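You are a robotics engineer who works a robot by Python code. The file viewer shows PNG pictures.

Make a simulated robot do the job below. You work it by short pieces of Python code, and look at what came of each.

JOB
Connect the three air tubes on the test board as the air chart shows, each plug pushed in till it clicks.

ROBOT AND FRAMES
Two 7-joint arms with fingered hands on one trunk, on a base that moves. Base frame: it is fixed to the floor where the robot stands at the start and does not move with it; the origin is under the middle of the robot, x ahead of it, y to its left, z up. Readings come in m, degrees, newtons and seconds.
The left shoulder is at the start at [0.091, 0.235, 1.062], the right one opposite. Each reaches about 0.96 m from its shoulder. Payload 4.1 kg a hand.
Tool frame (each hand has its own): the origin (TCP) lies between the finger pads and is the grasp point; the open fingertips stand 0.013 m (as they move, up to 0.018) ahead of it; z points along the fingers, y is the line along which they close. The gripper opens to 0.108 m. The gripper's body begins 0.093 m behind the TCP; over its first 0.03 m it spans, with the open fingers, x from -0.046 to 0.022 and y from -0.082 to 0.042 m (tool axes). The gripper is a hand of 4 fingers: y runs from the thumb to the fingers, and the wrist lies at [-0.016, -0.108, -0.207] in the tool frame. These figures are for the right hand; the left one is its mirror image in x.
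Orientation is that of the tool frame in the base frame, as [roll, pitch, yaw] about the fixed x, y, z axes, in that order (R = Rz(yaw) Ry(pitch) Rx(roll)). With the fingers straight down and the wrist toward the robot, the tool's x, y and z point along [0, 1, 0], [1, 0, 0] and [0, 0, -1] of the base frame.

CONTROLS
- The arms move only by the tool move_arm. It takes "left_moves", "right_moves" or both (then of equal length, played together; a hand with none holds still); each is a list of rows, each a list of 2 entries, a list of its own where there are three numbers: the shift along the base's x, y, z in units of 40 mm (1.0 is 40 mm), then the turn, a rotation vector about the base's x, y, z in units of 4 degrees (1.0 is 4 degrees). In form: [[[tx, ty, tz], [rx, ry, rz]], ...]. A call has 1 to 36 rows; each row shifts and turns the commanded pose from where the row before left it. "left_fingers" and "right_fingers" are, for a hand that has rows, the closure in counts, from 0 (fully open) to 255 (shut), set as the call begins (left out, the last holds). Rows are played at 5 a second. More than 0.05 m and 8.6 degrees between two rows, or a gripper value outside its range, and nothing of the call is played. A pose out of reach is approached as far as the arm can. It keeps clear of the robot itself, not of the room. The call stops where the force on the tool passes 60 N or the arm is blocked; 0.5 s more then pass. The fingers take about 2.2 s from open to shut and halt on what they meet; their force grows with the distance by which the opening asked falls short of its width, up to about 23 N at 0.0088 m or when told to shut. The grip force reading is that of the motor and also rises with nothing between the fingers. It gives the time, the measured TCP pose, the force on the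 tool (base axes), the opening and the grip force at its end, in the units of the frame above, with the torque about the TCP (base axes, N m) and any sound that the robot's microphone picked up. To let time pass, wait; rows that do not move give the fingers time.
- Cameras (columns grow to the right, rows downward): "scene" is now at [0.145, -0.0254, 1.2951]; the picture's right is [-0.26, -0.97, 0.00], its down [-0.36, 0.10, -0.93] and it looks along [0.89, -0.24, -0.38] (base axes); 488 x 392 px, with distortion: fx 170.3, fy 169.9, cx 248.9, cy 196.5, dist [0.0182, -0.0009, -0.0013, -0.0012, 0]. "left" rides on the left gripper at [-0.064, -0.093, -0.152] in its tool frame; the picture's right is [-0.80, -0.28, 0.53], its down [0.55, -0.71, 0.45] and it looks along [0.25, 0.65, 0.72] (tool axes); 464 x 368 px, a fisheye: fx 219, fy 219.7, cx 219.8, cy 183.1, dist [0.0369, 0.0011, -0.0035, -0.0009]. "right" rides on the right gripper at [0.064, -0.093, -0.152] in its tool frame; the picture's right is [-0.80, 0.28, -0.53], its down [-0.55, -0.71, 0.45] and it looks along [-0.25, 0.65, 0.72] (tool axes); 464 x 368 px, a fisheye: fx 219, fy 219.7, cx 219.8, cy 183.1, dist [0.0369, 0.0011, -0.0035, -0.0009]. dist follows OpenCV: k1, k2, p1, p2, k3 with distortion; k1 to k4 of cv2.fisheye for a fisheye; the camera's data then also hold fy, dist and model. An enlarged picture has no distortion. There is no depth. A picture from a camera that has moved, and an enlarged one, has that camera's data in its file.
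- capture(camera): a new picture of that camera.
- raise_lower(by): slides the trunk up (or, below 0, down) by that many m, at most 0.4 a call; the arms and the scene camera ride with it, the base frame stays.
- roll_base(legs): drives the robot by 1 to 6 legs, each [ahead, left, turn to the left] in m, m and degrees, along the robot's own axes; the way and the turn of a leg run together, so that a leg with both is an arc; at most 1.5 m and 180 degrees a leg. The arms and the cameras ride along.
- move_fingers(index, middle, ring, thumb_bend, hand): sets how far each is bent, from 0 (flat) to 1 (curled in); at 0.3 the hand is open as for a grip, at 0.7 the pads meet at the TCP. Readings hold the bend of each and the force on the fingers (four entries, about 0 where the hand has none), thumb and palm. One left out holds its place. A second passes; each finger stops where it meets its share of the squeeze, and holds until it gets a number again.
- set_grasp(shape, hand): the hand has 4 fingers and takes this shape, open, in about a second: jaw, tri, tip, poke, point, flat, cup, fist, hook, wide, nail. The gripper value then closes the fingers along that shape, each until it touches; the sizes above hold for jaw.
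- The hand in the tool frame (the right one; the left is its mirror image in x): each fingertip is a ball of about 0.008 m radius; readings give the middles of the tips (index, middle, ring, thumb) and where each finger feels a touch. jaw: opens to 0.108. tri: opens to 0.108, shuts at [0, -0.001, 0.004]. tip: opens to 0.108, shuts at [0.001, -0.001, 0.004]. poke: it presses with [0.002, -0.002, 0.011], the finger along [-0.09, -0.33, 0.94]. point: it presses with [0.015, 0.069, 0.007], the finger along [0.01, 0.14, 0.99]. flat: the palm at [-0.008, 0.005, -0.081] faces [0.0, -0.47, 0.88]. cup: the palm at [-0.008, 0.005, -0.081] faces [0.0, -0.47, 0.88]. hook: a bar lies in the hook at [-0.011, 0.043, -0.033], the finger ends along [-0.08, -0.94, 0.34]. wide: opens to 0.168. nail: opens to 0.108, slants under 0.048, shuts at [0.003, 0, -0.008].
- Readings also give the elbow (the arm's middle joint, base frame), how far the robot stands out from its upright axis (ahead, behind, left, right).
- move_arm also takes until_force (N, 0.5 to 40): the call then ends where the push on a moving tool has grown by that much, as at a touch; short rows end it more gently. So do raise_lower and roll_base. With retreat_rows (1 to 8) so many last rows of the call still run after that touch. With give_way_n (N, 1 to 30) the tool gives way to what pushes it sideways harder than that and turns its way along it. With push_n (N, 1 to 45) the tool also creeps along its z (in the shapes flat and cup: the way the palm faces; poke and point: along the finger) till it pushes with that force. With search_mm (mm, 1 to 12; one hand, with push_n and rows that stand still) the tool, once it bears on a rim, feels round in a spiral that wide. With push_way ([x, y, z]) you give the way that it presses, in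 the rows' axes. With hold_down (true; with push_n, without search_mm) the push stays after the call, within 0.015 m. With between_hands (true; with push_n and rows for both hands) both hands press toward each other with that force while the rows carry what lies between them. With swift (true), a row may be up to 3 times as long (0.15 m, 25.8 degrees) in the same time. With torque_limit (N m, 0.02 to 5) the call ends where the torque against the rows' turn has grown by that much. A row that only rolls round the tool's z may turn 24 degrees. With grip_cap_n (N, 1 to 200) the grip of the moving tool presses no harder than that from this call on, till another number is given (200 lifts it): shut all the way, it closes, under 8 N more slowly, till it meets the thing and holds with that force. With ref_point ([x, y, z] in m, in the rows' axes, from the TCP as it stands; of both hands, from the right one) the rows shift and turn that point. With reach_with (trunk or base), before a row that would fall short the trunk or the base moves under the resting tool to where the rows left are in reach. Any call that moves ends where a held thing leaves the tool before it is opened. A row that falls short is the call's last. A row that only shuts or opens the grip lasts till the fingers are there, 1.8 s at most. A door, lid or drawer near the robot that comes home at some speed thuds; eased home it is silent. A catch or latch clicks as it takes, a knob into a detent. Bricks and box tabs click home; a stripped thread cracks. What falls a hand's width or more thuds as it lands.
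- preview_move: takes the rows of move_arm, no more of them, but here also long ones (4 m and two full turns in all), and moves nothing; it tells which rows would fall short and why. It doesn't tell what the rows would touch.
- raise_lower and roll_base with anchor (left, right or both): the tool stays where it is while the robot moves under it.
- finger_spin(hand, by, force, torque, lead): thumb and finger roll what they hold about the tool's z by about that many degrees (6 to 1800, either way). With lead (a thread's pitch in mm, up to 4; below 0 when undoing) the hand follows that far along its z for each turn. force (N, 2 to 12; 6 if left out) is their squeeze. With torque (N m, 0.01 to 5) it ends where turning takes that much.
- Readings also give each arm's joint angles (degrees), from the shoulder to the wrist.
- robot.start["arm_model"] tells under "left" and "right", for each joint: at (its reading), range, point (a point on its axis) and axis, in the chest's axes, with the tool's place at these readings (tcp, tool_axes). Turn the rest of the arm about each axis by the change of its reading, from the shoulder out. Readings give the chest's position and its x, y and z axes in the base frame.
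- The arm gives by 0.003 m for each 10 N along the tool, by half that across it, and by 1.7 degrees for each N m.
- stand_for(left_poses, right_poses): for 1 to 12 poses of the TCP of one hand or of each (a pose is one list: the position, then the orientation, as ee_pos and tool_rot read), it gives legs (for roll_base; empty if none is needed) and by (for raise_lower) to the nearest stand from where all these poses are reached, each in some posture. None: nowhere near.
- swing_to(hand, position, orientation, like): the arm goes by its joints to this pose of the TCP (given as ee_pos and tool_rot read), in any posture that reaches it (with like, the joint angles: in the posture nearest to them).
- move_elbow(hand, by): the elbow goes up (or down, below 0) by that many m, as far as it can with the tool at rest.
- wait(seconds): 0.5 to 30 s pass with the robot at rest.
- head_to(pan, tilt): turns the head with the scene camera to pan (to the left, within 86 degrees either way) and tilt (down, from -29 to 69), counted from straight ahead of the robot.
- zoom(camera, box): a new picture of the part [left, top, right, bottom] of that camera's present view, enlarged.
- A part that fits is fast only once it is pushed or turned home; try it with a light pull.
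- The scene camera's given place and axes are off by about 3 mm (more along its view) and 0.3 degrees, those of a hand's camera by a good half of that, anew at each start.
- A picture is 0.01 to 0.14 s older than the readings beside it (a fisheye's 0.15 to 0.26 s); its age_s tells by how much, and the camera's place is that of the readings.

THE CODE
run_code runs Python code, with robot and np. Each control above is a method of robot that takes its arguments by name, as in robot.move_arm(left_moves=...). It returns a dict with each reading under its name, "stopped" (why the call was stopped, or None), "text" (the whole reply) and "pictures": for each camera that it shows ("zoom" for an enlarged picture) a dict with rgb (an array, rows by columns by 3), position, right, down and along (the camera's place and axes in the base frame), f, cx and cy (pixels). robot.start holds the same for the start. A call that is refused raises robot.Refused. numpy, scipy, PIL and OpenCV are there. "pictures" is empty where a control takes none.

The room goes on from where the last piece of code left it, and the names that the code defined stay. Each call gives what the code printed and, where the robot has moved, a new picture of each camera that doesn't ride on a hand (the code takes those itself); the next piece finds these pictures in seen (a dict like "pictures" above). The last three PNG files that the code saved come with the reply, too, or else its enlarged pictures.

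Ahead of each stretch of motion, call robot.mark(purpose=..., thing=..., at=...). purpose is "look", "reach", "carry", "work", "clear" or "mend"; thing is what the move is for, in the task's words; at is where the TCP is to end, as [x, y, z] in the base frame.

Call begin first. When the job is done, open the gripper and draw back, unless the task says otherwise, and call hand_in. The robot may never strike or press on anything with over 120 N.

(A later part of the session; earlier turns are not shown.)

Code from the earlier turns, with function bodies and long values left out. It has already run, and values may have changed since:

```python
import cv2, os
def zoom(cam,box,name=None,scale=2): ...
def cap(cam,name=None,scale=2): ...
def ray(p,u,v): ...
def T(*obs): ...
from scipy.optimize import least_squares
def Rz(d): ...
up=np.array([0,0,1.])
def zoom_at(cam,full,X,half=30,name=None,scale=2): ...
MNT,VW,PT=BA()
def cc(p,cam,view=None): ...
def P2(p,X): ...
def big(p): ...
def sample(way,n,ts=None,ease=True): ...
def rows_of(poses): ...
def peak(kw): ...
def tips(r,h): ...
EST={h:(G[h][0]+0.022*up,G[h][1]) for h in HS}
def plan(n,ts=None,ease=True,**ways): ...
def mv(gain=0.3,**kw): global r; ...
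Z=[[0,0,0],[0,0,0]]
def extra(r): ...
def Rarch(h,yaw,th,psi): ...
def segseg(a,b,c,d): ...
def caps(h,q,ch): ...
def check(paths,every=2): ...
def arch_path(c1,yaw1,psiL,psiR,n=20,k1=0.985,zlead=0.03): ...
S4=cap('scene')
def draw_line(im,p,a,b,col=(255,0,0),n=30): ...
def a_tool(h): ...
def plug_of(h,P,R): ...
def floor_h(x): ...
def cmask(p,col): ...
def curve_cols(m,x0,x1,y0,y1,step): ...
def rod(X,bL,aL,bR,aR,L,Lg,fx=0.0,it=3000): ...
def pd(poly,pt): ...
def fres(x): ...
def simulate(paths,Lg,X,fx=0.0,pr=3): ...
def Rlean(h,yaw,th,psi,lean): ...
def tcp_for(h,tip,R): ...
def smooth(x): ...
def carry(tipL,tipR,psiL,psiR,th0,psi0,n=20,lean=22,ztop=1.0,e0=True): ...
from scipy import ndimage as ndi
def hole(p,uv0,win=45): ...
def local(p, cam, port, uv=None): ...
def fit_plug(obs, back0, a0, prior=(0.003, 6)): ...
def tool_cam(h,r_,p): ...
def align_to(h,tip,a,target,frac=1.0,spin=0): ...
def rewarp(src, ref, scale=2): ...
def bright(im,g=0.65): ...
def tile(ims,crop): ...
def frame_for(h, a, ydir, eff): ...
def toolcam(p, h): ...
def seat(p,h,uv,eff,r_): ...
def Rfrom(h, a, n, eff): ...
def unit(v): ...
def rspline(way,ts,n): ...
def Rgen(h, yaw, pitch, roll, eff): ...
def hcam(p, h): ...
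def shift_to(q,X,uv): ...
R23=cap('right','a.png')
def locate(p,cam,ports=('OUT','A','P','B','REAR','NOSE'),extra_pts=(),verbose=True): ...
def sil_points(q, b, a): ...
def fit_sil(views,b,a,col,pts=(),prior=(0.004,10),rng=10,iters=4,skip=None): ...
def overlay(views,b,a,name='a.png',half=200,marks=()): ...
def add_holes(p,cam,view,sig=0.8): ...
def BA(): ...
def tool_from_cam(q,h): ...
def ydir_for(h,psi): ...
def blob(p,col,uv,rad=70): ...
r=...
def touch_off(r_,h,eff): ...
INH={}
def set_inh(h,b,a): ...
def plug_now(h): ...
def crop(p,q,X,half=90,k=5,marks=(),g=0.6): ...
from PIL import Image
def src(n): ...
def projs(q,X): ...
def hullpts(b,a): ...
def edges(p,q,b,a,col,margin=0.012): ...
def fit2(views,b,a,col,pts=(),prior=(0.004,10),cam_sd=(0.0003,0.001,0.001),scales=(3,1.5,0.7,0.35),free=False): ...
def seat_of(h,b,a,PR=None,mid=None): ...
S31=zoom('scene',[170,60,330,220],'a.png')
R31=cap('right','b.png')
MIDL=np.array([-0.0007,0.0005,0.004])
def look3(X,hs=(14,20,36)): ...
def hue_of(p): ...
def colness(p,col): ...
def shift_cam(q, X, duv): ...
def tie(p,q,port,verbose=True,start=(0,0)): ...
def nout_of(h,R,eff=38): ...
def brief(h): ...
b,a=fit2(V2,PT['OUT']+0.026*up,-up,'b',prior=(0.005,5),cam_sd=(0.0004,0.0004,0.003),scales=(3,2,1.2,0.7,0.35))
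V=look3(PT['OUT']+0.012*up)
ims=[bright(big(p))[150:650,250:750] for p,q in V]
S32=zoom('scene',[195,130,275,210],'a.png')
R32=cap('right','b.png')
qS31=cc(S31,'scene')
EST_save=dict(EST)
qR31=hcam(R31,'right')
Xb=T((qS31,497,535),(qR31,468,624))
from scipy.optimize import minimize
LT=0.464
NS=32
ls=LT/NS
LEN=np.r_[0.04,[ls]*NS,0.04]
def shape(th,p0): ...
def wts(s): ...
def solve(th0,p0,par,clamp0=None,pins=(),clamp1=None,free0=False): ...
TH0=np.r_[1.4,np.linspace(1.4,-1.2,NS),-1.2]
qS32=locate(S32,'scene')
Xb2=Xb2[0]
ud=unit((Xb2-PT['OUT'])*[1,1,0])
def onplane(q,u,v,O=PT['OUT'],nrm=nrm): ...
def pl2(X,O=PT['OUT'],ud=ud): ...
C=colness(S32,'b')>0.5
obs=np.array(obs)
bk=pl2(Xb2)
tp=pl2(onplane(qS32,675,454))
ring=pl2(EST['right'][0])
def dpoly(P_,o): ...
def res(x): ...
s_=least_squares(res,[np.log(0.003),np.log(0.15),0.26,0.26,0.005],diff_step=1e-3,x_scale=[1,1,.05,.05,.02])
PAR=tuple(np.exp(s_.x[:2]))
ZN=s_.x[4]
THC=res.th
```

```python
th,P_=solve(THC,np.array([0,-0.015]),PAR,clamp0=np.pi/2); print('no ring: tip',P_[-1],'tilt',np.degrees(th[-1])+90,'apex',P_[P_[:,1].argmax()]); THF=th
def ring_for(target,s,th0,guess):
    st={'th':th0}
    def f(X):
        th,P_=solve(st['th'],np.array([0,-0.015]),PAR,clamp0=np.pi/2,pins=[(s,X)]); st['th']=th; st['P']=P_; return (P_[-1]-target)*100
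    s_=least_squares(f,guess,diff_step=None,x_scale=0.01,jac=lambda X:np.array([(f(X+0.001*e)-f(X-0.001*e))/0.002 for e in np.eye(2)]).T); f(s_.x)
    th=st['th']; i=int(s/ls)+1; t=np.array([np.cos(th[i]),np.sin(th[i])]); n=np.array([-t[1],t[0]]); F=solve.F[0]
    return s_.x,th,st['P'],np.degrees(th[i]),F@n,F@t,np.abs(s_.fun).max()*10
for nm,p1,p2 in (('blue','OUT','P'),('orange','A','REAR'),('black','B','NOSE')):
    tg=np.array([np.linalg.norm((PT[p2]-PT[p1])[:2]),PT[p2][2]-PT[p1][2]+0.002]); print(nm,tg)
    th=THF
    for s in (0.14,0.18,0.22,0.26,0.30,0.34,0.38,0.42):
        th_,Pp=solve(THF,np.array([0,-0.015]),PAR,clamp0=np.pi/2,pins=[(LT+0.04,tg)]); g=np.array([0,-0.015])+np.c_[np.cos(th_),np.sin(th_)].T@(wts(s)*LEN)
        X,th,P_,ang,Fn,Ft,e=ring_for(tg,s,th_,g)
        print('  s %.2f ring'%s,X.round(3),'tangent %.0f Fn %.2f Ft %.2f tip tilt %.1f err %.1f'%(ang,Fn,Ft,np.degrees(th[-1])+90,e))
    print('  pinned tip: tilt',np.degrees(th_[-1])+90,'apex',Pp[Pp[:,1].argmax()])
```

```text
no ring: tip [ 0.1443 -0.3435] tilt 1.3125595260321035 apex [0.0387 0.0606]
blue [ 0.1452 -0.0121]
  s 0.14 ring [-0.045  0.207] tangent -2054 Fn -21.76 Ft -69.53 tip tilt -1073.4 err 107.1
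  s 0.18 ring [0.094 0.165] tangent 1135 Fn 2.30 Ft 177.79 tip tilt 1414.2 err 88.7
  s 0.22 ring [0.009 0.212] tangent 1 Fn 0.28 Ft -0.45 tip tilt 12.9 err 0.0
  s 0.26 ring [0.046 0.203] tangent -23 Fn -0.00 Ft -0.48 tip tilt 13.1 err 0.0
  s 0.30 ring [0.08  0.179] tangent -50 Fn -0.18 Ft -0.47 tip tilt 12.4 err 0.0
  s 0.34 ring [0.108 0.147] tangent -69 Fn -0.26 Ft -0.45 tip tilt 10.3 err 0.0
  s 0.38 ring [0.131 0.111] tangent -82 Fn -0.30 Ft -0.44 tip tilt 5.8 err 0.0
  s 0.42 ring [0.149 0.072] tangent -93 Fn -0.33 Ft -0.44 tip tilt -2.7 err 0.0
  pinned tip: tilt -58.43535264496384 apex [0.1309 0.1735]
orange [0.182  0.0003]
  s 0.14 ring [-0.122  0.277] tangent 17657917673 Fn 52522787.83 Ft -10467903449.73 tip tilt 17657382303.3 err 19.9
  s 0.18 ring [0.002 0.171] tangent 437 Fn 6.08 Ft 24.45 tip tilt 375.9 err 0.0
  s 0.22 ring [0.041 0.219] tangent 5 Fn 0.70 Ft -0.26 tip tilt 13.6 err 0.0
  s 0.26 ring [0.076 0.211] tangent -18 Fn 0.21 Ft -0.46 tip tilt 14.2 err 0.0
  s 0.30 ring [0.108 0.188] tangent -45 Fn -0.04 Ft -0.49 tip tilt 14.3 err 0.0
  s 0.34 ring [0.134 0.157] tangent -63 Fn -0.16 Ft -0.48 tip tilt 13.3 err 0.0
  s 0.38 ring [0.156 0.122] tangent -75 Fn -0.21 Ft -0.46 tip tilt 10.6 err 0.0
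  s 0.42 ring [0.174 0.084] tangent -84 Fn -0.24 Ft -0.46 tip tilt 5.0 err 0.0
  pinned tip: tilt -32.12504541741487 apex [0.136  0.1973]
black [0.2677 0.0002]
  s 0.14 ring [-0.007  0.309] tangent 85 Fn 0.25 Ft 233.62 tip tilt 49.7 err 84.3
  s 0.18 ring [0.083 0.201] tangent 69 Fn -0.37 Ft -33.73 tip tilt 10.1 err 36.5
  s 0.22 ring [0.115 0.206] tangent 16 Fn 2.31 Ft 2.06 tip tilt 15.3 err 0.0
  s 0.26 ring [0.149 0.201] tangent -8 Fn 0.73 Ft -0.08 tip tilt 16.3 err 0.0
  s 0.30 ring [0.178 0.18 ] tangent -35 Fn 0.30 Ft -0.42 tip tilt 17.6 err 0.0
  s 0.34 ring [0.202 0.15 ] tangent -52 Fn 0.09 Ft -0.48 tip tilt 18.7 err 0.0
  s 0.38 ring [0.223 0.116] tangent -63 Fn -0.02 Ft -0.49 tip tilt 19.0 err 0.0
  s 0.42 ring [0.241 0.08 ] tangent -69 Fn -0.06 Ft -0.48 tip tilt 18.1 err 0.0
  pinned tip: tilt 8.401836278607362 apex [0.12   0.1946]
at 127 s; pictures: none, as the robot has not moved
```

```python
def pinned(tg,s,X,th0,clampv=None):
    pins=[(s,X),(LT+0.008,tg+[0,0.032])]
    th,P_=solve(th0,np.array([0,-0.015]),PAR,clamp0=np.pi/2,pins=pins,clamp1=clampv); i=int(s/ls)+1
    t=np.array([np.cos(th[i]),np.sin(th[i])]); n=np.array([-t[1],t[0]]); F=solve.F[0]
    return th,P_,np.degrees(th[i]),F@n,F@t,solve.F[1]
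for nm,p1,p2 in (('blue','OUT','P'),('orange','A','REAR'),('black','B','NOSE')):
    tg=np.array([np.linalg.norm((PT[p2]-PT[p1])[:2]),PT[p2][2]-PT[p1][2]+0.004]); print(nm,tg)
    thc,Pc=solve(np.r_[np.pi/2,np.linspace(1.6,-1.6,NS),-np.pi/2],np.array([0,-0.015]),PAR,clamp0=np.pi/2,clamp1=-np.pi/2,pins=[(LT+0.008,tg+[0,0.032])])
    print(' clamped: apex',Pc[Pc[:,1].argmax()],'end moment (m^2)',PAR[0]*(thc[-1]-thc[-2])/(ls/2),'force',solve.F)
    for s in (0.16,0.20,0.24):
        g=np.array([0,-0.015])+np.c_[np.cos(thc),np.sin(thc)].T@(wts(s)*LEN)
        for du in (0.0,-0.02,-0.04):
            best=None; th=thc
            for dz in np.arange(-0.012,0.0301,0.002):
                X=g+[du,dz]
                if np.linalg.norm(X-[0,0.025])>s-0.003: continue
                th,P_,ang,Fn,Ft,Fp=pinned(tg,s,X,th)
                if abs(Fn)<20 and (best is None or abs(Ft)<abs(best[3])): best=(X,ang,Fn,Ft,np.degrees(th[-1])+90)
            if best: print('  s',s,'ring',best[0].round(3),'tangent %.0f Fn %.2f Ft %.2f tilt %.1f'%best[1:])
```

```text
blue [ 0.1452 -0.0101]
 clamped: apex [0.0689 0.2169] end moment (m^2) 0.01283445669187719 force [[-0.2955  0.4633]]
  s 0.16 ring [0.009 0.182] tangent 50 Fn 0.34 Ft 0.21 tilt -13.9
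  s 0.16 ring [-0.011  0.182] tangent 55 Fn 0.58 Ft 0.30 tilt -2.2
  s 0.16 ring [-0.031  0.178] tangent 57 Fn 0.41 Ft -0.11 tilt 7.7
  s 0.2 ring [0.038 0.208] tangent 30 Fn 0.26 Ft 0.01 tilt -11.6
  s 0.2 ring [0.018 0.21 ] tangent 32 Fn 0.43 Ft -0.02 tilt 0.1
  s 0.2 ring [-0.002  0.21 ] tangent 34 Fn 0.81 Ft -0.01 tilt 12.4
  s 0.24 ring [0.077 0.214] tangent -6 Fn 0.08 Ft -0.15 tilt -11.6
  s 0.24 ring [0.057 0.204] tangent -7 Fn -0.55 Ft -0.16 tilt -10.0
  s 0.24 ring [0.037 0.204] tangent -9 Fn -0.49 Ft -0.19 tilt 2.9
orange [0.182  0.0023]
 clamped: apex [0.0948 0.2163] end moment (m^2) 0.004947012234916696 force [[-0.2538  0.4553]]
  s 0.16 ring [0.02 0.18] tangent 49 Fn 0.15 Ft 0.09 tilt -6.2
  s 0.16 ring [0.   0.18] tangent 49 Fn -0.02 Ft -0.33 tilt 4.5
  s 0.16 ring [-0.02  0.18] tangent 55 Fn 0.83 Ft 0.33 tilt 18.7
  s 0.2 ring [0.05  0.206] tangent 31 Fn 0.12 Ft 0.00 tilt -5.2
  s 0.2 ring [0.03 0.21] tangent 32 Fn 0.46 Ft 0.05 tilt 8.9
  s 0.2 ring [0.01 0.21] tangent 31 Fn 0.85 Ft -0.05 tilt 22.3
  s 0.24 ring [0.088 0.224] tangent 1 Fn 0.96 Ft 0.01 tilt 3.4
  s 0.24 ring [0.068 0.204] tangent -4 Fn -0.59 Ft -0.13 tilt -2.0
  s 0.24 ring [0.048 0.204] tangent -7 Fn -0.49 Ft -0.17 tilt 13.1
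black [0.2677 0.0022]
 clamped: apex [0.1418 0.1918] end moment (m^2) -0.011435149812764066 force [[-0.1437  0.4662]]
  s 0.16 ring [0.061 0.166] tangent 35 Fn -0.16 Ft -0.04 tilt 8.4
  s 0.16 ring [0.041 0.174] tangent 36 Fn 0.30 Ft 0.17 tilt 24.3
  s 0.16 ring [0.021 0.176] tangent 32 Fn 0.48 Ft -0.22 tilt 39.0
  s 0.2 ring [0.096 0.185] tangent 22 Fn -0.14 Ft 0.04 tilt 7.0
  s 0.2 ring [0.076 0.195] tangent 20 Fn 0.36 Ft 0.05 tilt 26.2
  s 0.2 ring [0.056 0.173] tangent 3 Fn -0.99 Ft -0.33 tilt 27.3
  s 0.24 ring [0.135 0.182] tangent 1 Fn -0.52 Ft 0.01 tilt -1.0
  s 0.24 ring [0.115 0.18 ] tangent -6 Fn -0.67 Ft -0.01 tilt 11.9
  s 0.24 ring [0.095 0.18 ] tangent -15 Fn -0.58 Ft -0.02 tilt 32.7
at 127 s; pictures: none, as the robot has not moved
```

```python
MIDS={'left':MIDL,'right':np.array([0.0007,-0.0005,0.004])}
def gpose(h,b,a,psi,eff=38,along=0.007,out=-0.0005):
    R=frame_for(h,a,ydir_for(h,psi),eff); return b+along*a-out*nout_of(h,R,eff)-R@MIDS[h],R
def backoff(PR,d,dz=0): P,R=PR; return P-d*R[:,2]+dz*up,R
Xt=onplane(qS32,675,454); a2=unit(Xt-Xb2); print(a2)
Sx=zoom_at('scene',S4,Xb2+0.02*a2,14); Rx_=zoom_at('right',hcam(R23,'right'),Xb2+0.02*a2,20)
Vx=[(Sx,cc(Sx,'scene')),(Rx_,hcam(Rx_,'right'))]
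b2,a2=fit2(Vx,Xb2,a2,'b',prior=(0.005,10),cam_sd=(0.0005,0.002),scales=(3,2,1.2,0.7,0.35)); print(b2,a2); overlay(Vx,b2,a2,'a.png',200)
G1=gpose('left',b2,a2,45); H1=gpose('left',PT['P']+0.045*up,-up,42)
P0=(EST['left'][0]+0.004*up,EST['left'][1])
way=[P0,backoff(P0,0.055,0.005),(backoff(G1,0.07)[0]+np.array([-0.02,0.02,-0.01]),G1[1]),backoff(G1,0.035),G1]
pl=sample(way,20,[0,0.22,0.62,0.82,1]); 
uP=unit((PT['P']-PT['OUT'])*[1,1,0]); ringP=PT['OUT']+0.02*uP+0.211*up
pl2_=sample([G1,H1],10); pr2=sample([EST['right'],(ringP,Rgen('right',5,0,15,0))],10)
print(len(pl)); check({'left':pl+pl2_[1:],'right':[EST['right']]*len(pl)+pr2[1:]},3)
for p_ in pl[::2]: print(p_[0])
```

```text
[ 0.0311 -0.3678 -0.9294]
fit2 inliers [75, 84] rms mm [0.13, 0.09] cam offs [ 0.   0.1 -0.8 -1.1]
[ 1.373  -0.0648  1.0333] [ 0.0225 -0.3999 -0.9163]
21
3 arms 0.138 cam-fing | L 0.019 wrist-shelf | R 0.225 cam-post [ 22.  19. -15.  89. -12. -55. 107.] [ 95.  11. -85.  64.  46. -65.  83.]
6 arms 0.125 cam-cam | L 0.016 wrist-shelf | R 0.225 cam-post [ 21.  20. -14.  96. -10. -60. 105.] [ 95.  11. -85.  64.  46. -65.  83.]
9 arms 0.086 cam-cam | L 0.065 wrist-shelf | R 0.225 cam-post [ 22.  15. -15. 102.  -4. -62. 107.] [ 95.  11. -85.  64.  46. -65.  83.]
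12 arms 0.074 cam-wrist | L 0.140 wrist-shelf | R 0.225 cam-post [ 25.   6. -18. 101.  -4. -60. 111.] [ 95.  11. -85.  64.  46. -65.  83.]
15 arms 0.060 cam-hand | L 0.140 upper-post | R 0.225 cam-post [ 31.   3. -19.  90.  -7. -56. 114.] [ 95.  11. -85.  64.  46. -65.  83.]
18 arms 0.066 cam-hand | L 0.143 upper-post | R 0.225 cam-post [ 33.   1. -19.  84.  -9. -53. 115.] [ 95.  11. -85.  64.  46. -65.  83.]
21 arms 0.071 cam-hand | L 0.142 upper-post | R 0.222 cam-post [ 33.   1. -19.  82.  -9. -52. 115.] [ 95.  11. -85.  63.  46. -65.  83.]
24 arms 0.084 cam-hand | L 0.127 upper-post | R 0.191 fing-shelf [ 32.   5. -21.  82. -10. -52. 112.] [ 96.   5. -86.  56.  47. -63.  82.]
27 arms 0.099 hand-fing | L 0.113 upper-post | R 0.150 fing-shelf [ 31.   9. -22.  81. -12. -52. 108.] [ 97.  -3. -87.  44.  49. -60.  79.]
30 arms 0.104 hand-fing | L 0.106 fore-post | R 0.126 fing-shelf [ 31.  11. -23.  79. -13. -51. 106.] [ 98. -10. -88.  33.  53. -57.  75.]
[1.3521 0.1839 0.9462]
[1.3421 0.1944 0.9542]
[1.3256 0.2037 0.9682]
[1.314  0.2054 0.9862]
[1.3109 0.1592 1.01  ]
[1.3089 0.0661 1.0335]
[ 1.3094 -0.0008  1.0419]
[ 1.339  -0.031   1.0407]
[ 1.3576 -0.0496  1.0377]
[ 1.3667 -0.0605  1.0319]
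[ 1.3705 -0.0653  1.0279]
at 127 s; pictures: a.png
```

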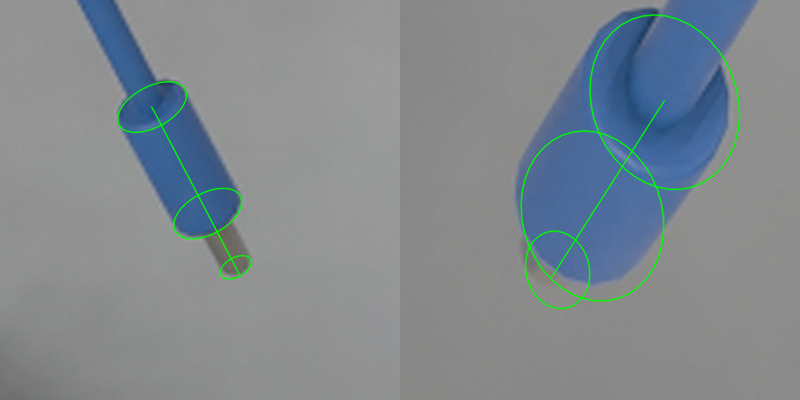

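```python
robot.mark(purpose='work',thing='light pull on blue plug in OUT',at=(EST['left'][0]+0.006*up).tolist())
mv(gain=0,left_moves=[[[0,0,0.06],[0,0,0]]]*5+[Z],until_force=17); brief('left')
print(robot.preview_move(right_moves=rows_of(pr2))['text'])
```

```text
left meas-cmd mm [ 0.1  0.3 -5.9] deg [-0.01  0.59 -0.1 ]
right meas-cmd mm [ 0.  -0.1 -0.1] deg [ 0. -0.  0.]
  t 128.3 left pos [1.3522, 0.1842, 0.9483] F [-0.4, -2.8, -0.3] w 0.0072 grip 22.9 touch [[-0.0015, 0.0055, 0.0038], None, None, [-0.0009, -0.0074, 0.004]] | None []
every row is in reach
right fingertips at the last pose, as now bent (base frame): [[1.364, 0.163, 1.136], [1.341, 0.151, 1.201], [1.338, 0.132, 1.207], [1.352, 0.161, 1.134]]
at 128 s; pictures: scene
```

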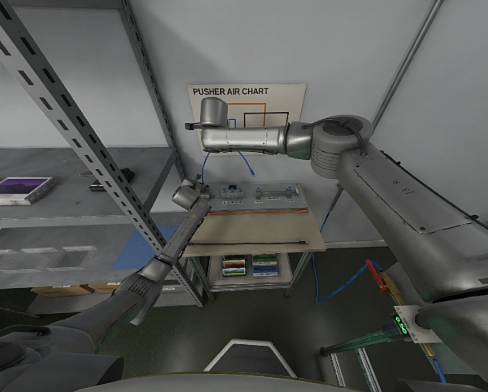

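```python
mv(gain=0,left_moves=[[[0,0,0.0625],[0,0,0]]]*2+[Z]*2,until_force=6); brief('left')
```

```text
left meas-cmd mm [-1.3 -0.3 -5. ] deg [-0.06  0.15  0.14]
right meas-cmd mm [-0.1  0.2 -0.2] deg [ 0.  -0.  -0.1]
  t 129.5 left pos [1.3509, 0.1839, 0.9483] F [-0.6, -1.0, -0.7] w 0.0072 grip 22.9 touch [[-0.0028, 0.0062, 0.0041], None, None, [-0.0007, -0.0062, 0.0037]] | stopped in row 4 (left hand): the force on the tool changed by as much as was asked; the commanded pose now lies on the row's line, as far along as the tool got []
at 130 s; pictures: scene
```

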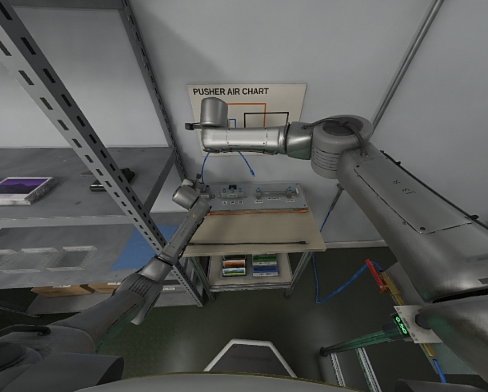

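```python
P0,R0=EST['left']
way=[(P0+[-0.02,0.005,0.008],R0),(P0+[-0.048,0.0,0.028],R0),(backoff(G1,0.07)[0]+np.array([-0.02,0.03,-0.012]),G1[1]),backoff(G1,0.035),G1]
kw=plan(17,ts=[0,0.16,0.28,0.62,0.82,1],left=way); kw['left_moves']=[Z]*2+kw['left_moves']; print(peak(kw))
pl=sample([EST['left']]+way,17,[0,0.16,0.28,0.62,0.82,1]); check({'left':pl,'right':[EST['right']]*len(pl)},3)
robot.mark(purpose='reach',thing='second blue plug',at=G1[0].tolist())
mv(**kw,left_fingers=165); brief('left')
V=look3(b2+0.015*a2,hs=(14,22,36))
b,a=fit2(V,b2,a2,'b',prior=(0.005,6),cam_sd=(0.002,0.002,0.0001),scales=(3,2,1.2,0.7,0.35)); print(b,a,seat_of('left',b,a,mid=MIDL))
overlay(V,b,a,'a.png',230)
```

```text
{'left_moves': (np.float64(55.8), np.float64(9.0))}
3 arms 0.129 cam-fing | L 0.031 wrist-shelf | R 0.225 cam-post [ 23.  17. -15.  87. -14. -55. 107.] [ 95.  12. -85.  65.  46. -66.  83.]
6 arms 0.128 cam-cam | L 0.036 wrist-shelf | R 0.225 cam-post [ 20.  18. -15.  98. -13. -62. 105.] [ 95.  12. -85.  65.  46. -66.  83.]
9 arms 0.086 cam-wrist | L 0.097 wrist-shelf | R 0.225 cam-post [ 23.  10. -16. 103.  -2. -61. 108.] [ 95.  12. -85.  65.  46. -66.  83.]
12 arms 0.062 cam-hand | L 0.143 upper-post | R 0.225 cam-post [ 29.   3. -18.  93.  -7. -57. 112.] [ 95.  12. -85.  65.  46. -66.  83.]
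15 arms 0.065 cam-hand | L 0.145 upper-post | R 0.225 cam-post [ 33.   1. -19.  85.  -9. -53. 114.] [ 95.  12. -85.  65.  46. -66.  83.]
17 arms 0.069 cam-hand | L 0.143 fore-edge | R 0.225 cam-post [ 33.   0. -19.  83. -10. -52. 115.] [ 95.  12. -85.  65.  46. -66.  83.]
Traceback (most recent call last):
  File "code111", line 6, in <module>
    mv(**kw,left_fingers=165); brief('left')
    ~~^^^^^^^^^^^^^^^^^^^^^^^
  File "code27", line 14, in mv
    r=robot.move_arm(**kw)
Refused: row 10 steps farther than a row can; nothing moved
at 130 s; pictures: scene
```

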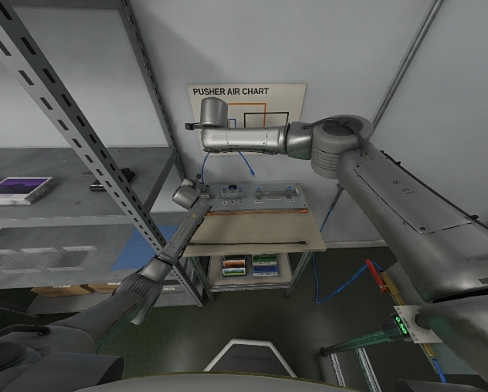

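```python
kw=plan(21,ts=[0,0.14,0.26,0.66,0.84,1],left=way); kw['left_moves']=[Z]*2+kw['left_moves']; print(peak(kw))
robot.mark(purpose='reach',thing='second blue plug',at=G1[0].tolist())
mv(**kw,left_fingers=165); brief('left')
V=look3(b2+0.015*a2,hs=(14,22,36))
b,a=fit2(V,b2,a2,'b',prior=(0.005,6),cam_sd=(0.002,0.002,0.0001),scales=(3,2,1.2,0.7,0.35)); print(b,a,seat_of('left',b,a,mid=MIDL))
overlay(V,b,a,'a.png',230)
So=zoom_at('scene',S4,PT['OUT']+0.015*up,14,'b.png')
```

```text
{'left_moves': (np.float64(38.7), np.float64(6.4))}
left meas-cmd mm [-0.6  0.1  0.5] deg [ 0.2  -0.05  0.13]
right meas-cmd mm [-0.3 -0.2 -0.2] deg [ 0.  -0.  -0.1]
  t 135.8 left pos [1.3699, -0.0652, 1.0284] F [-0.9, 0.6, -0.1] w 0.0385 grip 0.0 touch None | None []
scene [] res [] corr [0. 0. 0. 0. 0. 0.]
fit2 inliers [41, 75, 61] rms mm [0.06, 0.14, 0.14] cam offs [ 0.8 -1.5  0.9 -0.4 -0.   0. ]
[ 1.3729 -0.0633  1.0325] [ 0.0326 -0.4043 -0.9141] {'along': np.float64(6.7), 'out': np.float64(-1.5), 'y': np.float64(1.4), 'eff': np.float64(38.6), 'roll': np.float64(0.1)}
at 136 s; pictures: scene, a.png, b.png
```

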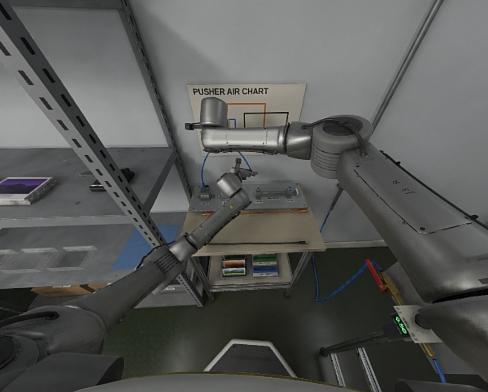

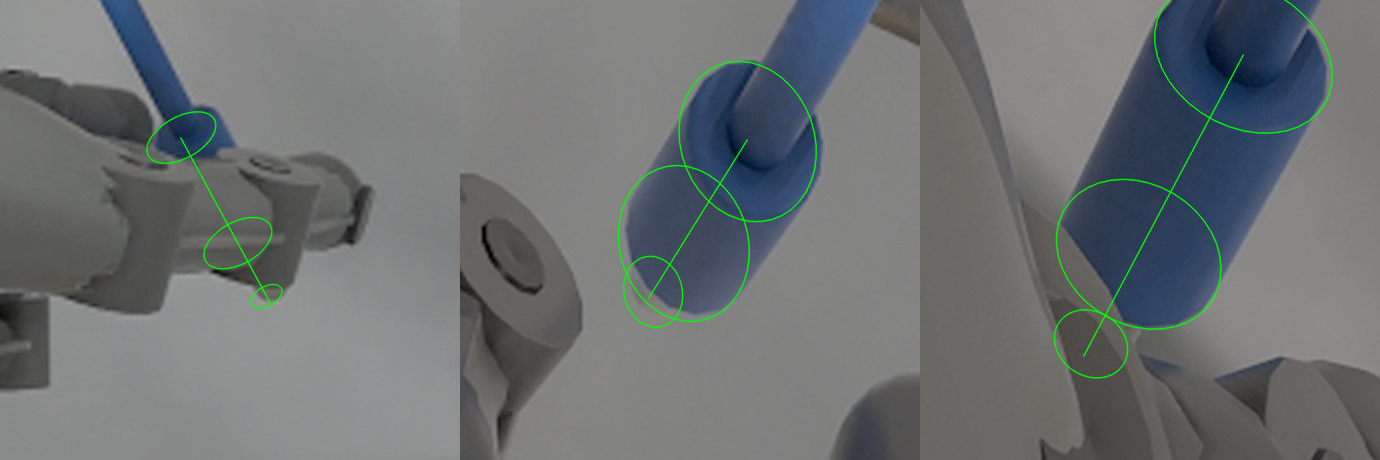

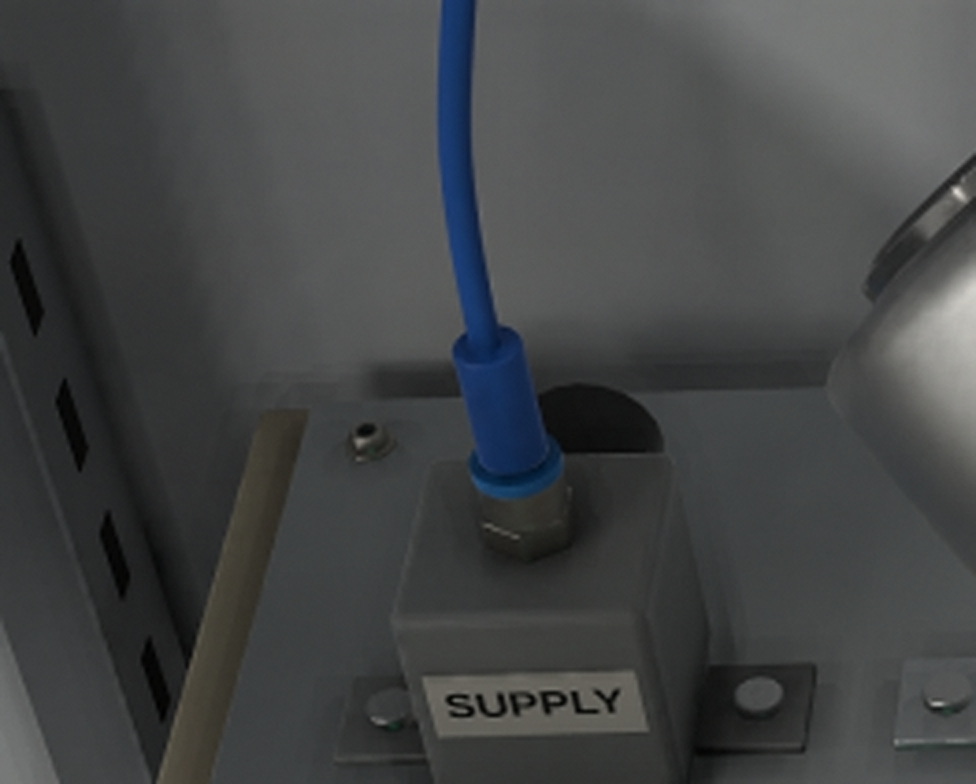

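```python
def pinch(h,capn):
    mv(gain=0,**{h+'_moves':[Z],h+'_fingers':255},grip_cap_n=capn); brief(h)
    for i in range(2):
        if r[h+'_gripper_width']>0.0125 or r[h+'_grip_force']<0.6*capn: mv(gain=0,**{h+'_moves':[Z]*2}); brief(h)
def centre_inh(h,b,a):
    P,R=EST[h]; bt,at=R.T@(b-P),R.T@a; at[1]=0; at=unit(at); bt[1]=MIDS[h][1]; INH[h]=(bt,at)
def place(h,tip,a,psi):
    bt,at=INH[h]; R=frame_for(h,a,ydir_for(h,psi),np.degrees(np.arctan2(at[2],abs(at[0])))); return tip-R@(bt+0.04*at),R
centre_inh('left',b,a)
H1=place('left',PT['P']+0.006*up,-up,42)
robot.mark(purpose='reach',thing='second blue plug',at=EST['left'][0].tolist())
pinch('left',3)
if r['left_gripper_width']>0.004:
    robot.mark(purpose='carry',thing='second blue plug to P',at=H1[0].tolist())
    Pm=(EST['left'][0]+H1[0])/2+np.array([0,0.012,0.012]); Rm=sample([EST['left'],H1],2)[1][1]
    kw=plan(11,ts=[0,0.5,1],left=[(Pm,Rm),H1],right=[sample([EST['right'],(ringP,Rgen('right',5,0,15,0))],2)[1],(ringP,Rgen('right',5,0,15,0))])
    mv(**kw); brief('left')
    V=look3(PT['P']+0.022*up)
    V2=[(V[0][0],tie(*V[0],'P')[0]),(V[1][0],tie(*V[1],'P',start=np.array([-20,10]))[0]),V[2]]
    b,a=fit2(V2,*plug_now('left'),'b',prior=(0.003,3),cam_sd=(0.0002,0.0002,0.0015),scales=(1.5,1,0.6,0.35))
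    print(b,a,'tip-P',(b+0.04*a-PT['P'])*1000,seat_of('left',b,a,mid=MIDL))
    overlay(V2,b,a,'a.png',230,marks=[PT['P']])
    for (p,q),n in zip(V[:2],'bc'): Image.fromarray(bright(big(p))).save(n+'.png')
```

```text
left meas-cmd mm [-0.5  0.2  0.3] deg [ 0.14 -0.03  0.09]
right meas-cmd mm [-0.2 -0.1 -0.1] deg [-0.   -0.    0.03]
  t 137.9 left pos [1.3698, -0.0651, 1.0284] F [0.2, -0.6, 0.0] w 0.0079 grip 3.5 touch [[0.0003, 0.0052, 0.0032], None, None, [-0.0004, -0.0084, 0.0034]] | None []
left meas-cmd mm [ 0.3 -1.9  6. ] deg [-0.89 -0.06 -0.08]
right meas-cmd mm [ 2.  -5.7  2.2] deg [ 0.01 -0.1  -0.  ]
  t 140.7 left pos [1.3693, 0.036, 0.9618] F [-0.9, -0.2, 0.0] w 0.0 grip 1.4 touch [[-0.0015, 0.008, -0.027], None, None, None] | stopped in row 11 (left hand): the held thing left the tool; the commanded pose is now the measured one []
scene ['P', 'B'] res [-0.1 -0.1  0.1  0.1] corr [ 0.  -0.  -0.   0.   0.   0.1]
tie P shift mm [-0.12 -0.23] inl [50, 177] mean d [0.31, 0.12]
fit2 inliers [0, 3, 0] rms mm [10.47, 0.26, 0.0] cam offs [-0. -0.  0. -0.  0.  0.]
[1.3731 0.0337 0.9688] [ 0.0134 -0.0114 -0.9998] tip-P [ 2.8352 -3.6692 14.2561] {'along': np.float64(8.9), 'out': np.float64(1.0), 'y': np.float64(0.4), 'eff': np.float64(39.0), 'roll': np.float64(0.6)}
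at 141 s; pictures: scene, a.png, b.png, c.png
```

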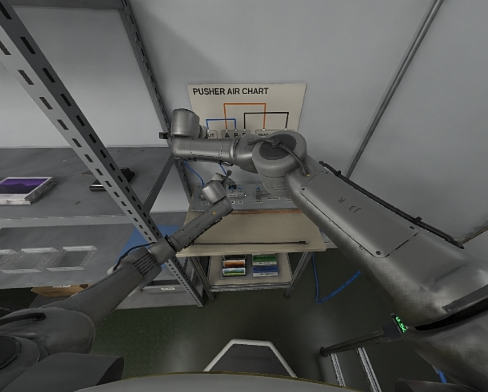

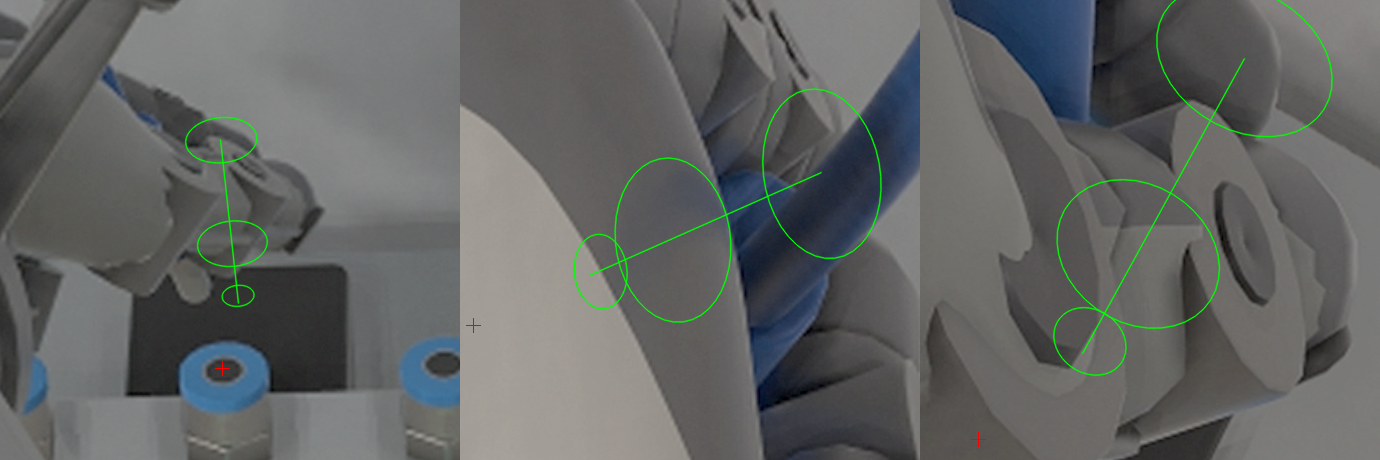

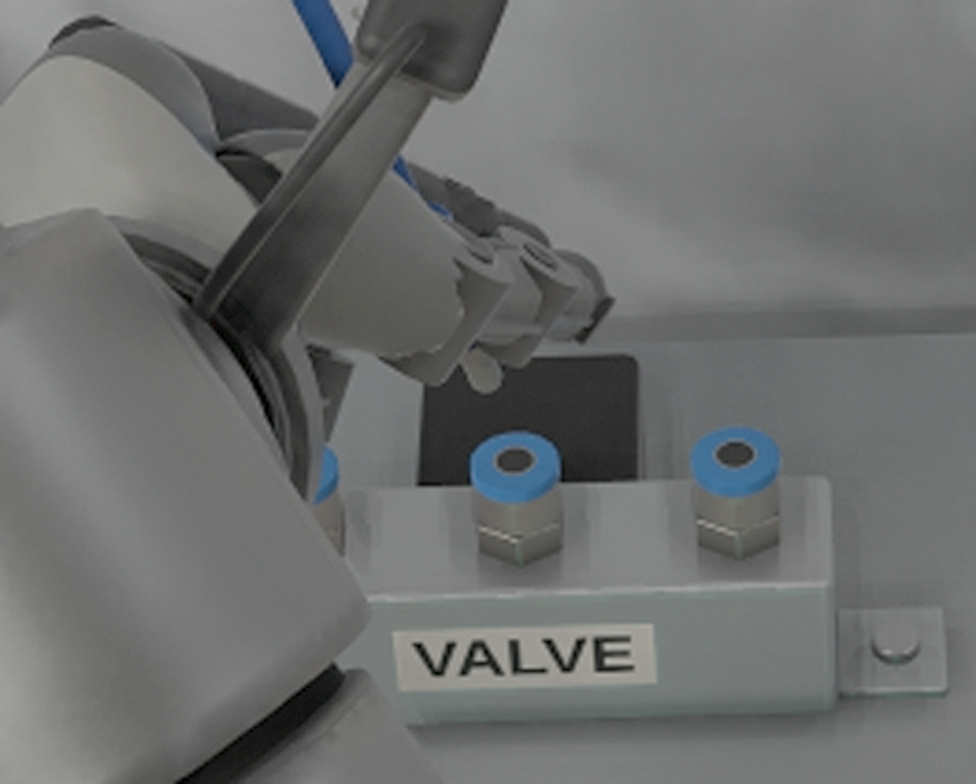

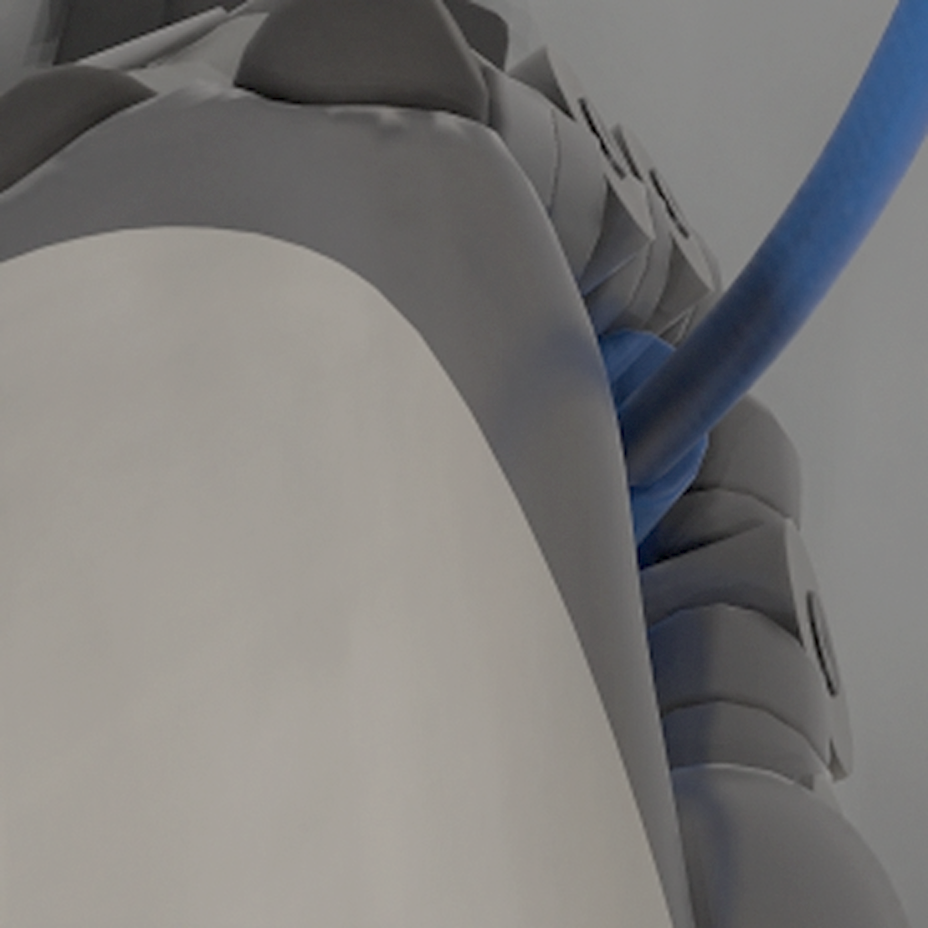

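```python
S33=zoom('scene',[175,130,255,210],'a.png'); R33=cap('right','b.png'); L33=cap('left','c.png'); print(r['text'])
```

```text
t: 140.7
left_ee_pos: [1.3693, 0.036, 0.9618]
left_tool_rot: [-179.0, 52.0, 138.7]
left_wrist_force: [-0.9, -0.2, 0.0]
left_ft_torque: [0.04, 0.07, -0.01]
left_gripper_width: 0.0
left_grip_force: 1.4
left_shape: tip
left_bend: [0.67, 0.93, 0.95, 0.7]
left_finger forces: [0.8, 0.0, 0.1, 0.1, 0.2, 0.0]
left_fingertips: [[-0.0021, 0.0063, 0.0047], [0.0104, -0.0035, -0.0506], [0.0269, -0.0079, -0.0598], [-0.0001, -0.0097, 0.0044]]
left_touch: [[-0.0015, 0.008, -0.027], -, -, -]
left_joint angles: [34.6, 22.1, -38.4, 82.9, -8.3, -54.6, 121.9]
left_elbow: [0.8792, 0.2376, 1.0216]
right_ee_pos: [1.3604, 0.1558, 1.1418]
right_tool_rot: [164.9, 0.0, 95.0]
right_wrist_force: [0.2, -0.6, 0.3]
right_ft_torque: [0.03, 0.03, 0.02]
right_gripper_width: 0.0
right_grip_force: 7.9
right_shape: tip
right_bend: [0.68, 1.0, 1.0, 0.7]
right_finger forces: [0.1, 0.1, 0.0, 0.0, 0.0, 0.0]
right_fingertips: [[0.0018, 0.0041, 0.0048], [-0.0089, -0.002, -0.0642], [-0.0269, -0.005, -0.0709], [0.0009, -0.0076, 0.0037]]
right_joint angles: [99.6, -6.0, -91.8, 40.6, 54.6, -57.6, 80.4]
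right_elbow: [0.9875, -0.1462, 1.328]
left joints allow a turn about the tool's z of: [170.0, -90.0]
right joints allow a turn about the tool's z of: [10.0, -50.0]
trunk travel left (down, up): [-0.81, 0.13]
robot x, y, heading: [0.5596, -0.1025, 0.0]
stands out: [0.831, 0.289, 0.425, 0.321]
chest position: [0.5646, -0.0984, 1.303]
chest axes: [[1.0, 0.0016, -0.0049], [-0.0016, 1.0, -0.001], [0.0049, 0.001, 1.0]]
head pan, tilt: [3.1, 44.0]
stopped in row 11 (left hand): the held thing left the tool; the commanded pose is now the measured one
at 141 s; pictures: a.png, b.png, c.png
```

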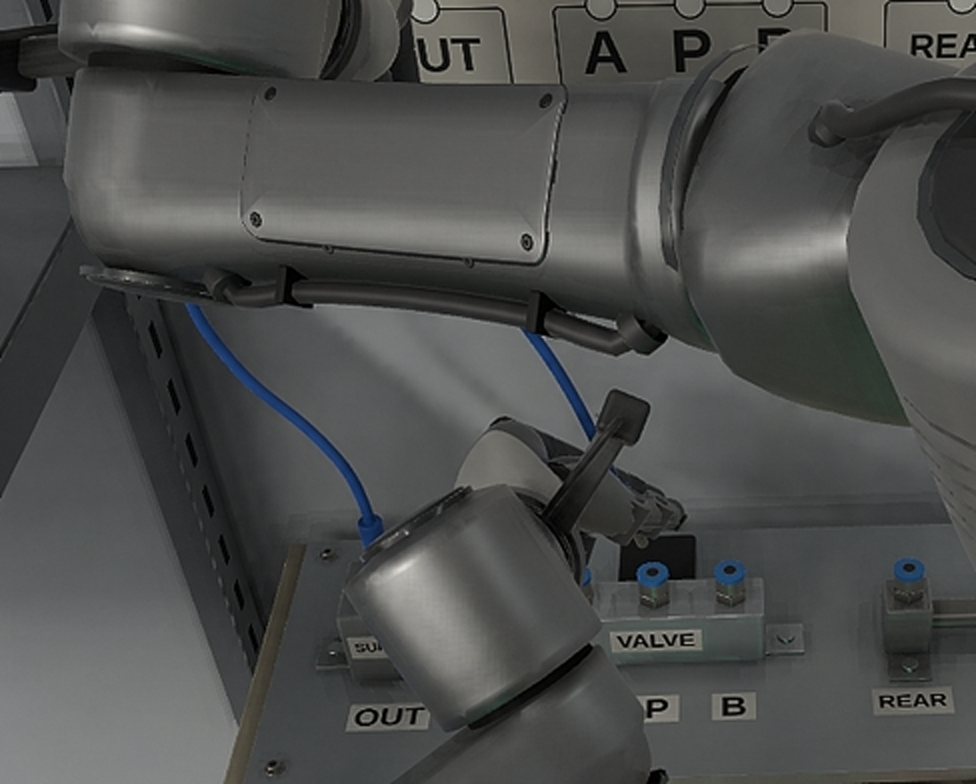

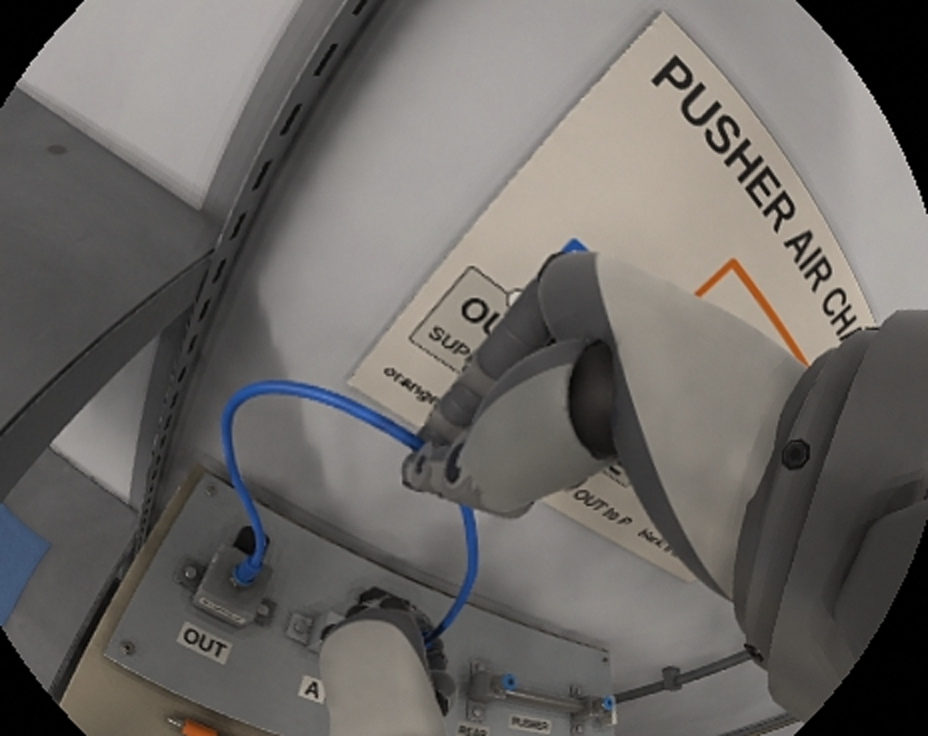

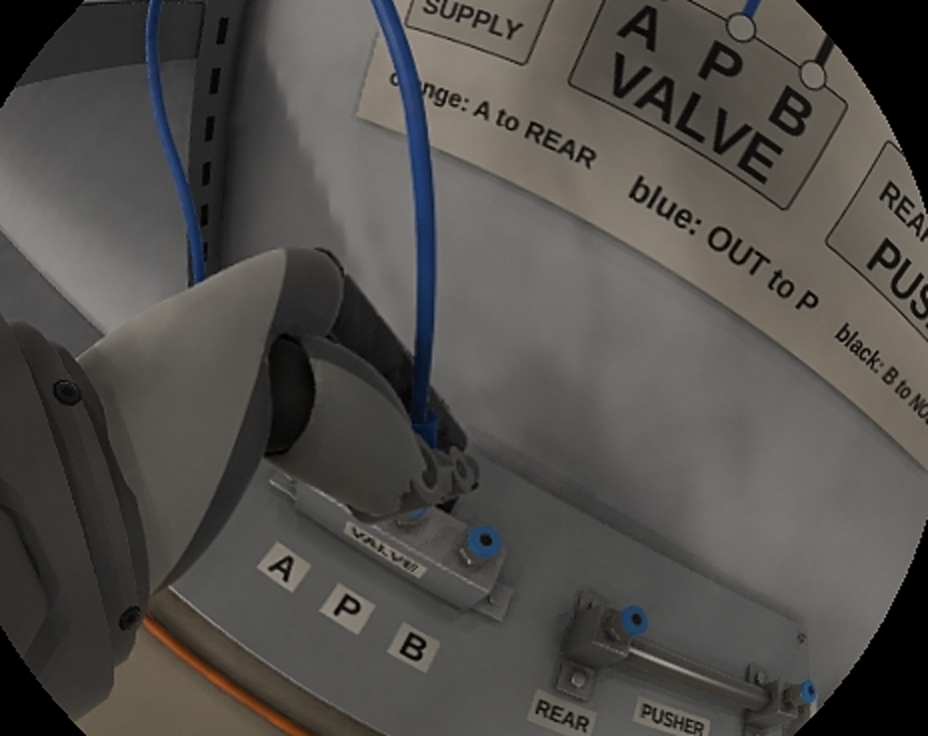

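```python
def skel_pts(p,col,box=None,step=12):
    m=colness(p,col)>0.5; m=ndi.binary_opening(m,iterations=1)
    if box: mm=np.zeros_like(m); mm[box[1]:box[3],box[0]:box[2]]=1; m&=mm
    d=ndi.distance_transform_edt(m); pk=(d>=ndi.maximum_filter(d,3))&(d>1.5); ys,xs=np.nonzero(pk); P_=np.c_[xs,ys].astype(float); out=[]
    for x in P_:
        if not out or np.min(np.linalg.norm(np.array(out)-x,axis=1))>step: out.append(x)
    return np.array(out)
qS33=locate(S33,'scene'); qR33=hcam(R33,'right'); qL33=hcam(L33,'left')
OB=[(qS33,skel_pts(S33,'b',(150,295,400,510),20)),(qS33,skel_pts(S33,'b',(510,330,600,440),20)),(qR33,skel_pts(R33,'b',(200,370,410,555),20)),(qR33,skel_pts(R33,'b',(430,510,490,630),20)),(qL33,skel_pts(L33,'b',(350,0,450,410),30)),(qL33,skel_pts(L33,'b',(130,0,220,270),30))]
def to3(P_,O,az,lean=0):
    u_=Rz(az)@np.array([0,-1.,0]); v_=np.cos(np.radians(lean))*up+np.sin(np.radians(lean))*np.cross(up,u_); return O+np.outer(P_[:,0],u_)+np.outer(P_[:,1],v_)
rg=np.array([(EST['right'][0]-PT['OUT'])@uP,EST['right'][0][2]-PT['OUT'][2]+ZN]); print(rg)
st={'th':np.r_[np.pi/2,np.linspace(1.8,2.2,6),np.linspace(2.2,-0.3,12),np.linspace(-0.4,-1.1,14),-1.1]}
def res(x):
    th,P_=solve(st['th'],np.array([0,-0.015]),PAR,clamp0=np.pi/2,pins=[(x[0],rg),(LT+0.012,x[1:3])]); res.th=th; res.P=P_
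    X=to3(P_,PT['OUT'],x[3]); out=[]
    for q,o in OB: out.append(dpoly(np.array([P2(q,y) for y in X]),o)/3)
    return np.r_[np.concatenate(out),(P2(qS33,X[-1])-[641,543])/1.5]
s_=least_squares(res,[0.26,0.128,0.036,5.7],diff_step=1e-3,x_scale=[.01,.01,.01,2],loss='soft_l1'); print(s_.x,np.sqrt((s_.fun**2).mean())*3); res(s_.x)
i=int(s_.x[0]/ls)+1; print('tangent',np.degrees(res.th[i]),'forces',solve.F,'tilt',np.degrees(res.th[-1])+90,'tip',res.P[-1])
X=to3(res.P,PT['OUT'],s_.x[3]); ims=[]
for p,q in ((S33,qS33),(R33,qR33)):
    im=bright(big(p)); cv2.polylines(im,[np.int32([P2(q,y) for y in X])],False,(0,255,0),1,cv2.LINE_AA); ims.append(im[200:730,100:750])
Image.fromarray(np.hstack(ims)).save('a.png'); THN=res.th; SN=s_.x[0]
for s in (SN-0.01,SN,SN+0.01):
  for hz in (0.012,0.002):
    Xr,th,P_,ang,Fn,Ft,e=ring_for(np.array([0.1452,-0.0141+hz]),s,THN,np.array([0.046,0.205])); print('s %.3f'%s,hz,'ring',Xr.round(4),'tangent %.0f Fn %.2f Ft %.2f tip tilt %.1f err %.1f'%(ang,Fn,Ft,np.degrees(th[-1])+90,e))
```

```text
scene ['P', 'B', 'REAR'] res [-0.1 -0.1  0.1 -0.1  0.1  0.2] corr [ 0.1  0.  -0.  -0.1  0.1  0.1]
[0.0258 0.2101]
[ 0.2663  0.1349  0.0427 -0.573 ] 3.585472480543185
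tangent -19.07519850380842 forces [[-0.2231 -0.359 ]
 [-0.1727  0.3879]] tilt 13.377992424392701 tip [0.1414 0.0155]
s 0.256 0.012 ring [0.0368 0.2109] tangent -19 Fn 0.05 Ft -0.47 tip tilt 13.9 err 0.0
s 0.256 0.002 ring [0.0426 0.2048] tangent -23 Fn -0.00 Ft -0.48 tip tilt 13.1 err 0.0
s 0.266 0.012 ring [0.046  0.2068] tangent -29 Fn -0.04 Ft -0.47 tip tilt 13.9 err 0.0
s 0.266 0.002 ring [0.0516 0.2002] tangent -33 Fn -0.08 Ft -0.48 tip tilt 13.0 err 0.0
s 0.276 0.012 ring [0.0548 0.2019] tangent -38 Fn -0.11 Ft -0.46 tip tilt 13.9 err 0.0
s 0.276 0.002 ring [0.0604 0.1949] tangent -42 Fn -0.14 Ft -0.47 tip tilt 12.9 err 0.0
at 141 s; pictures: a.png
```

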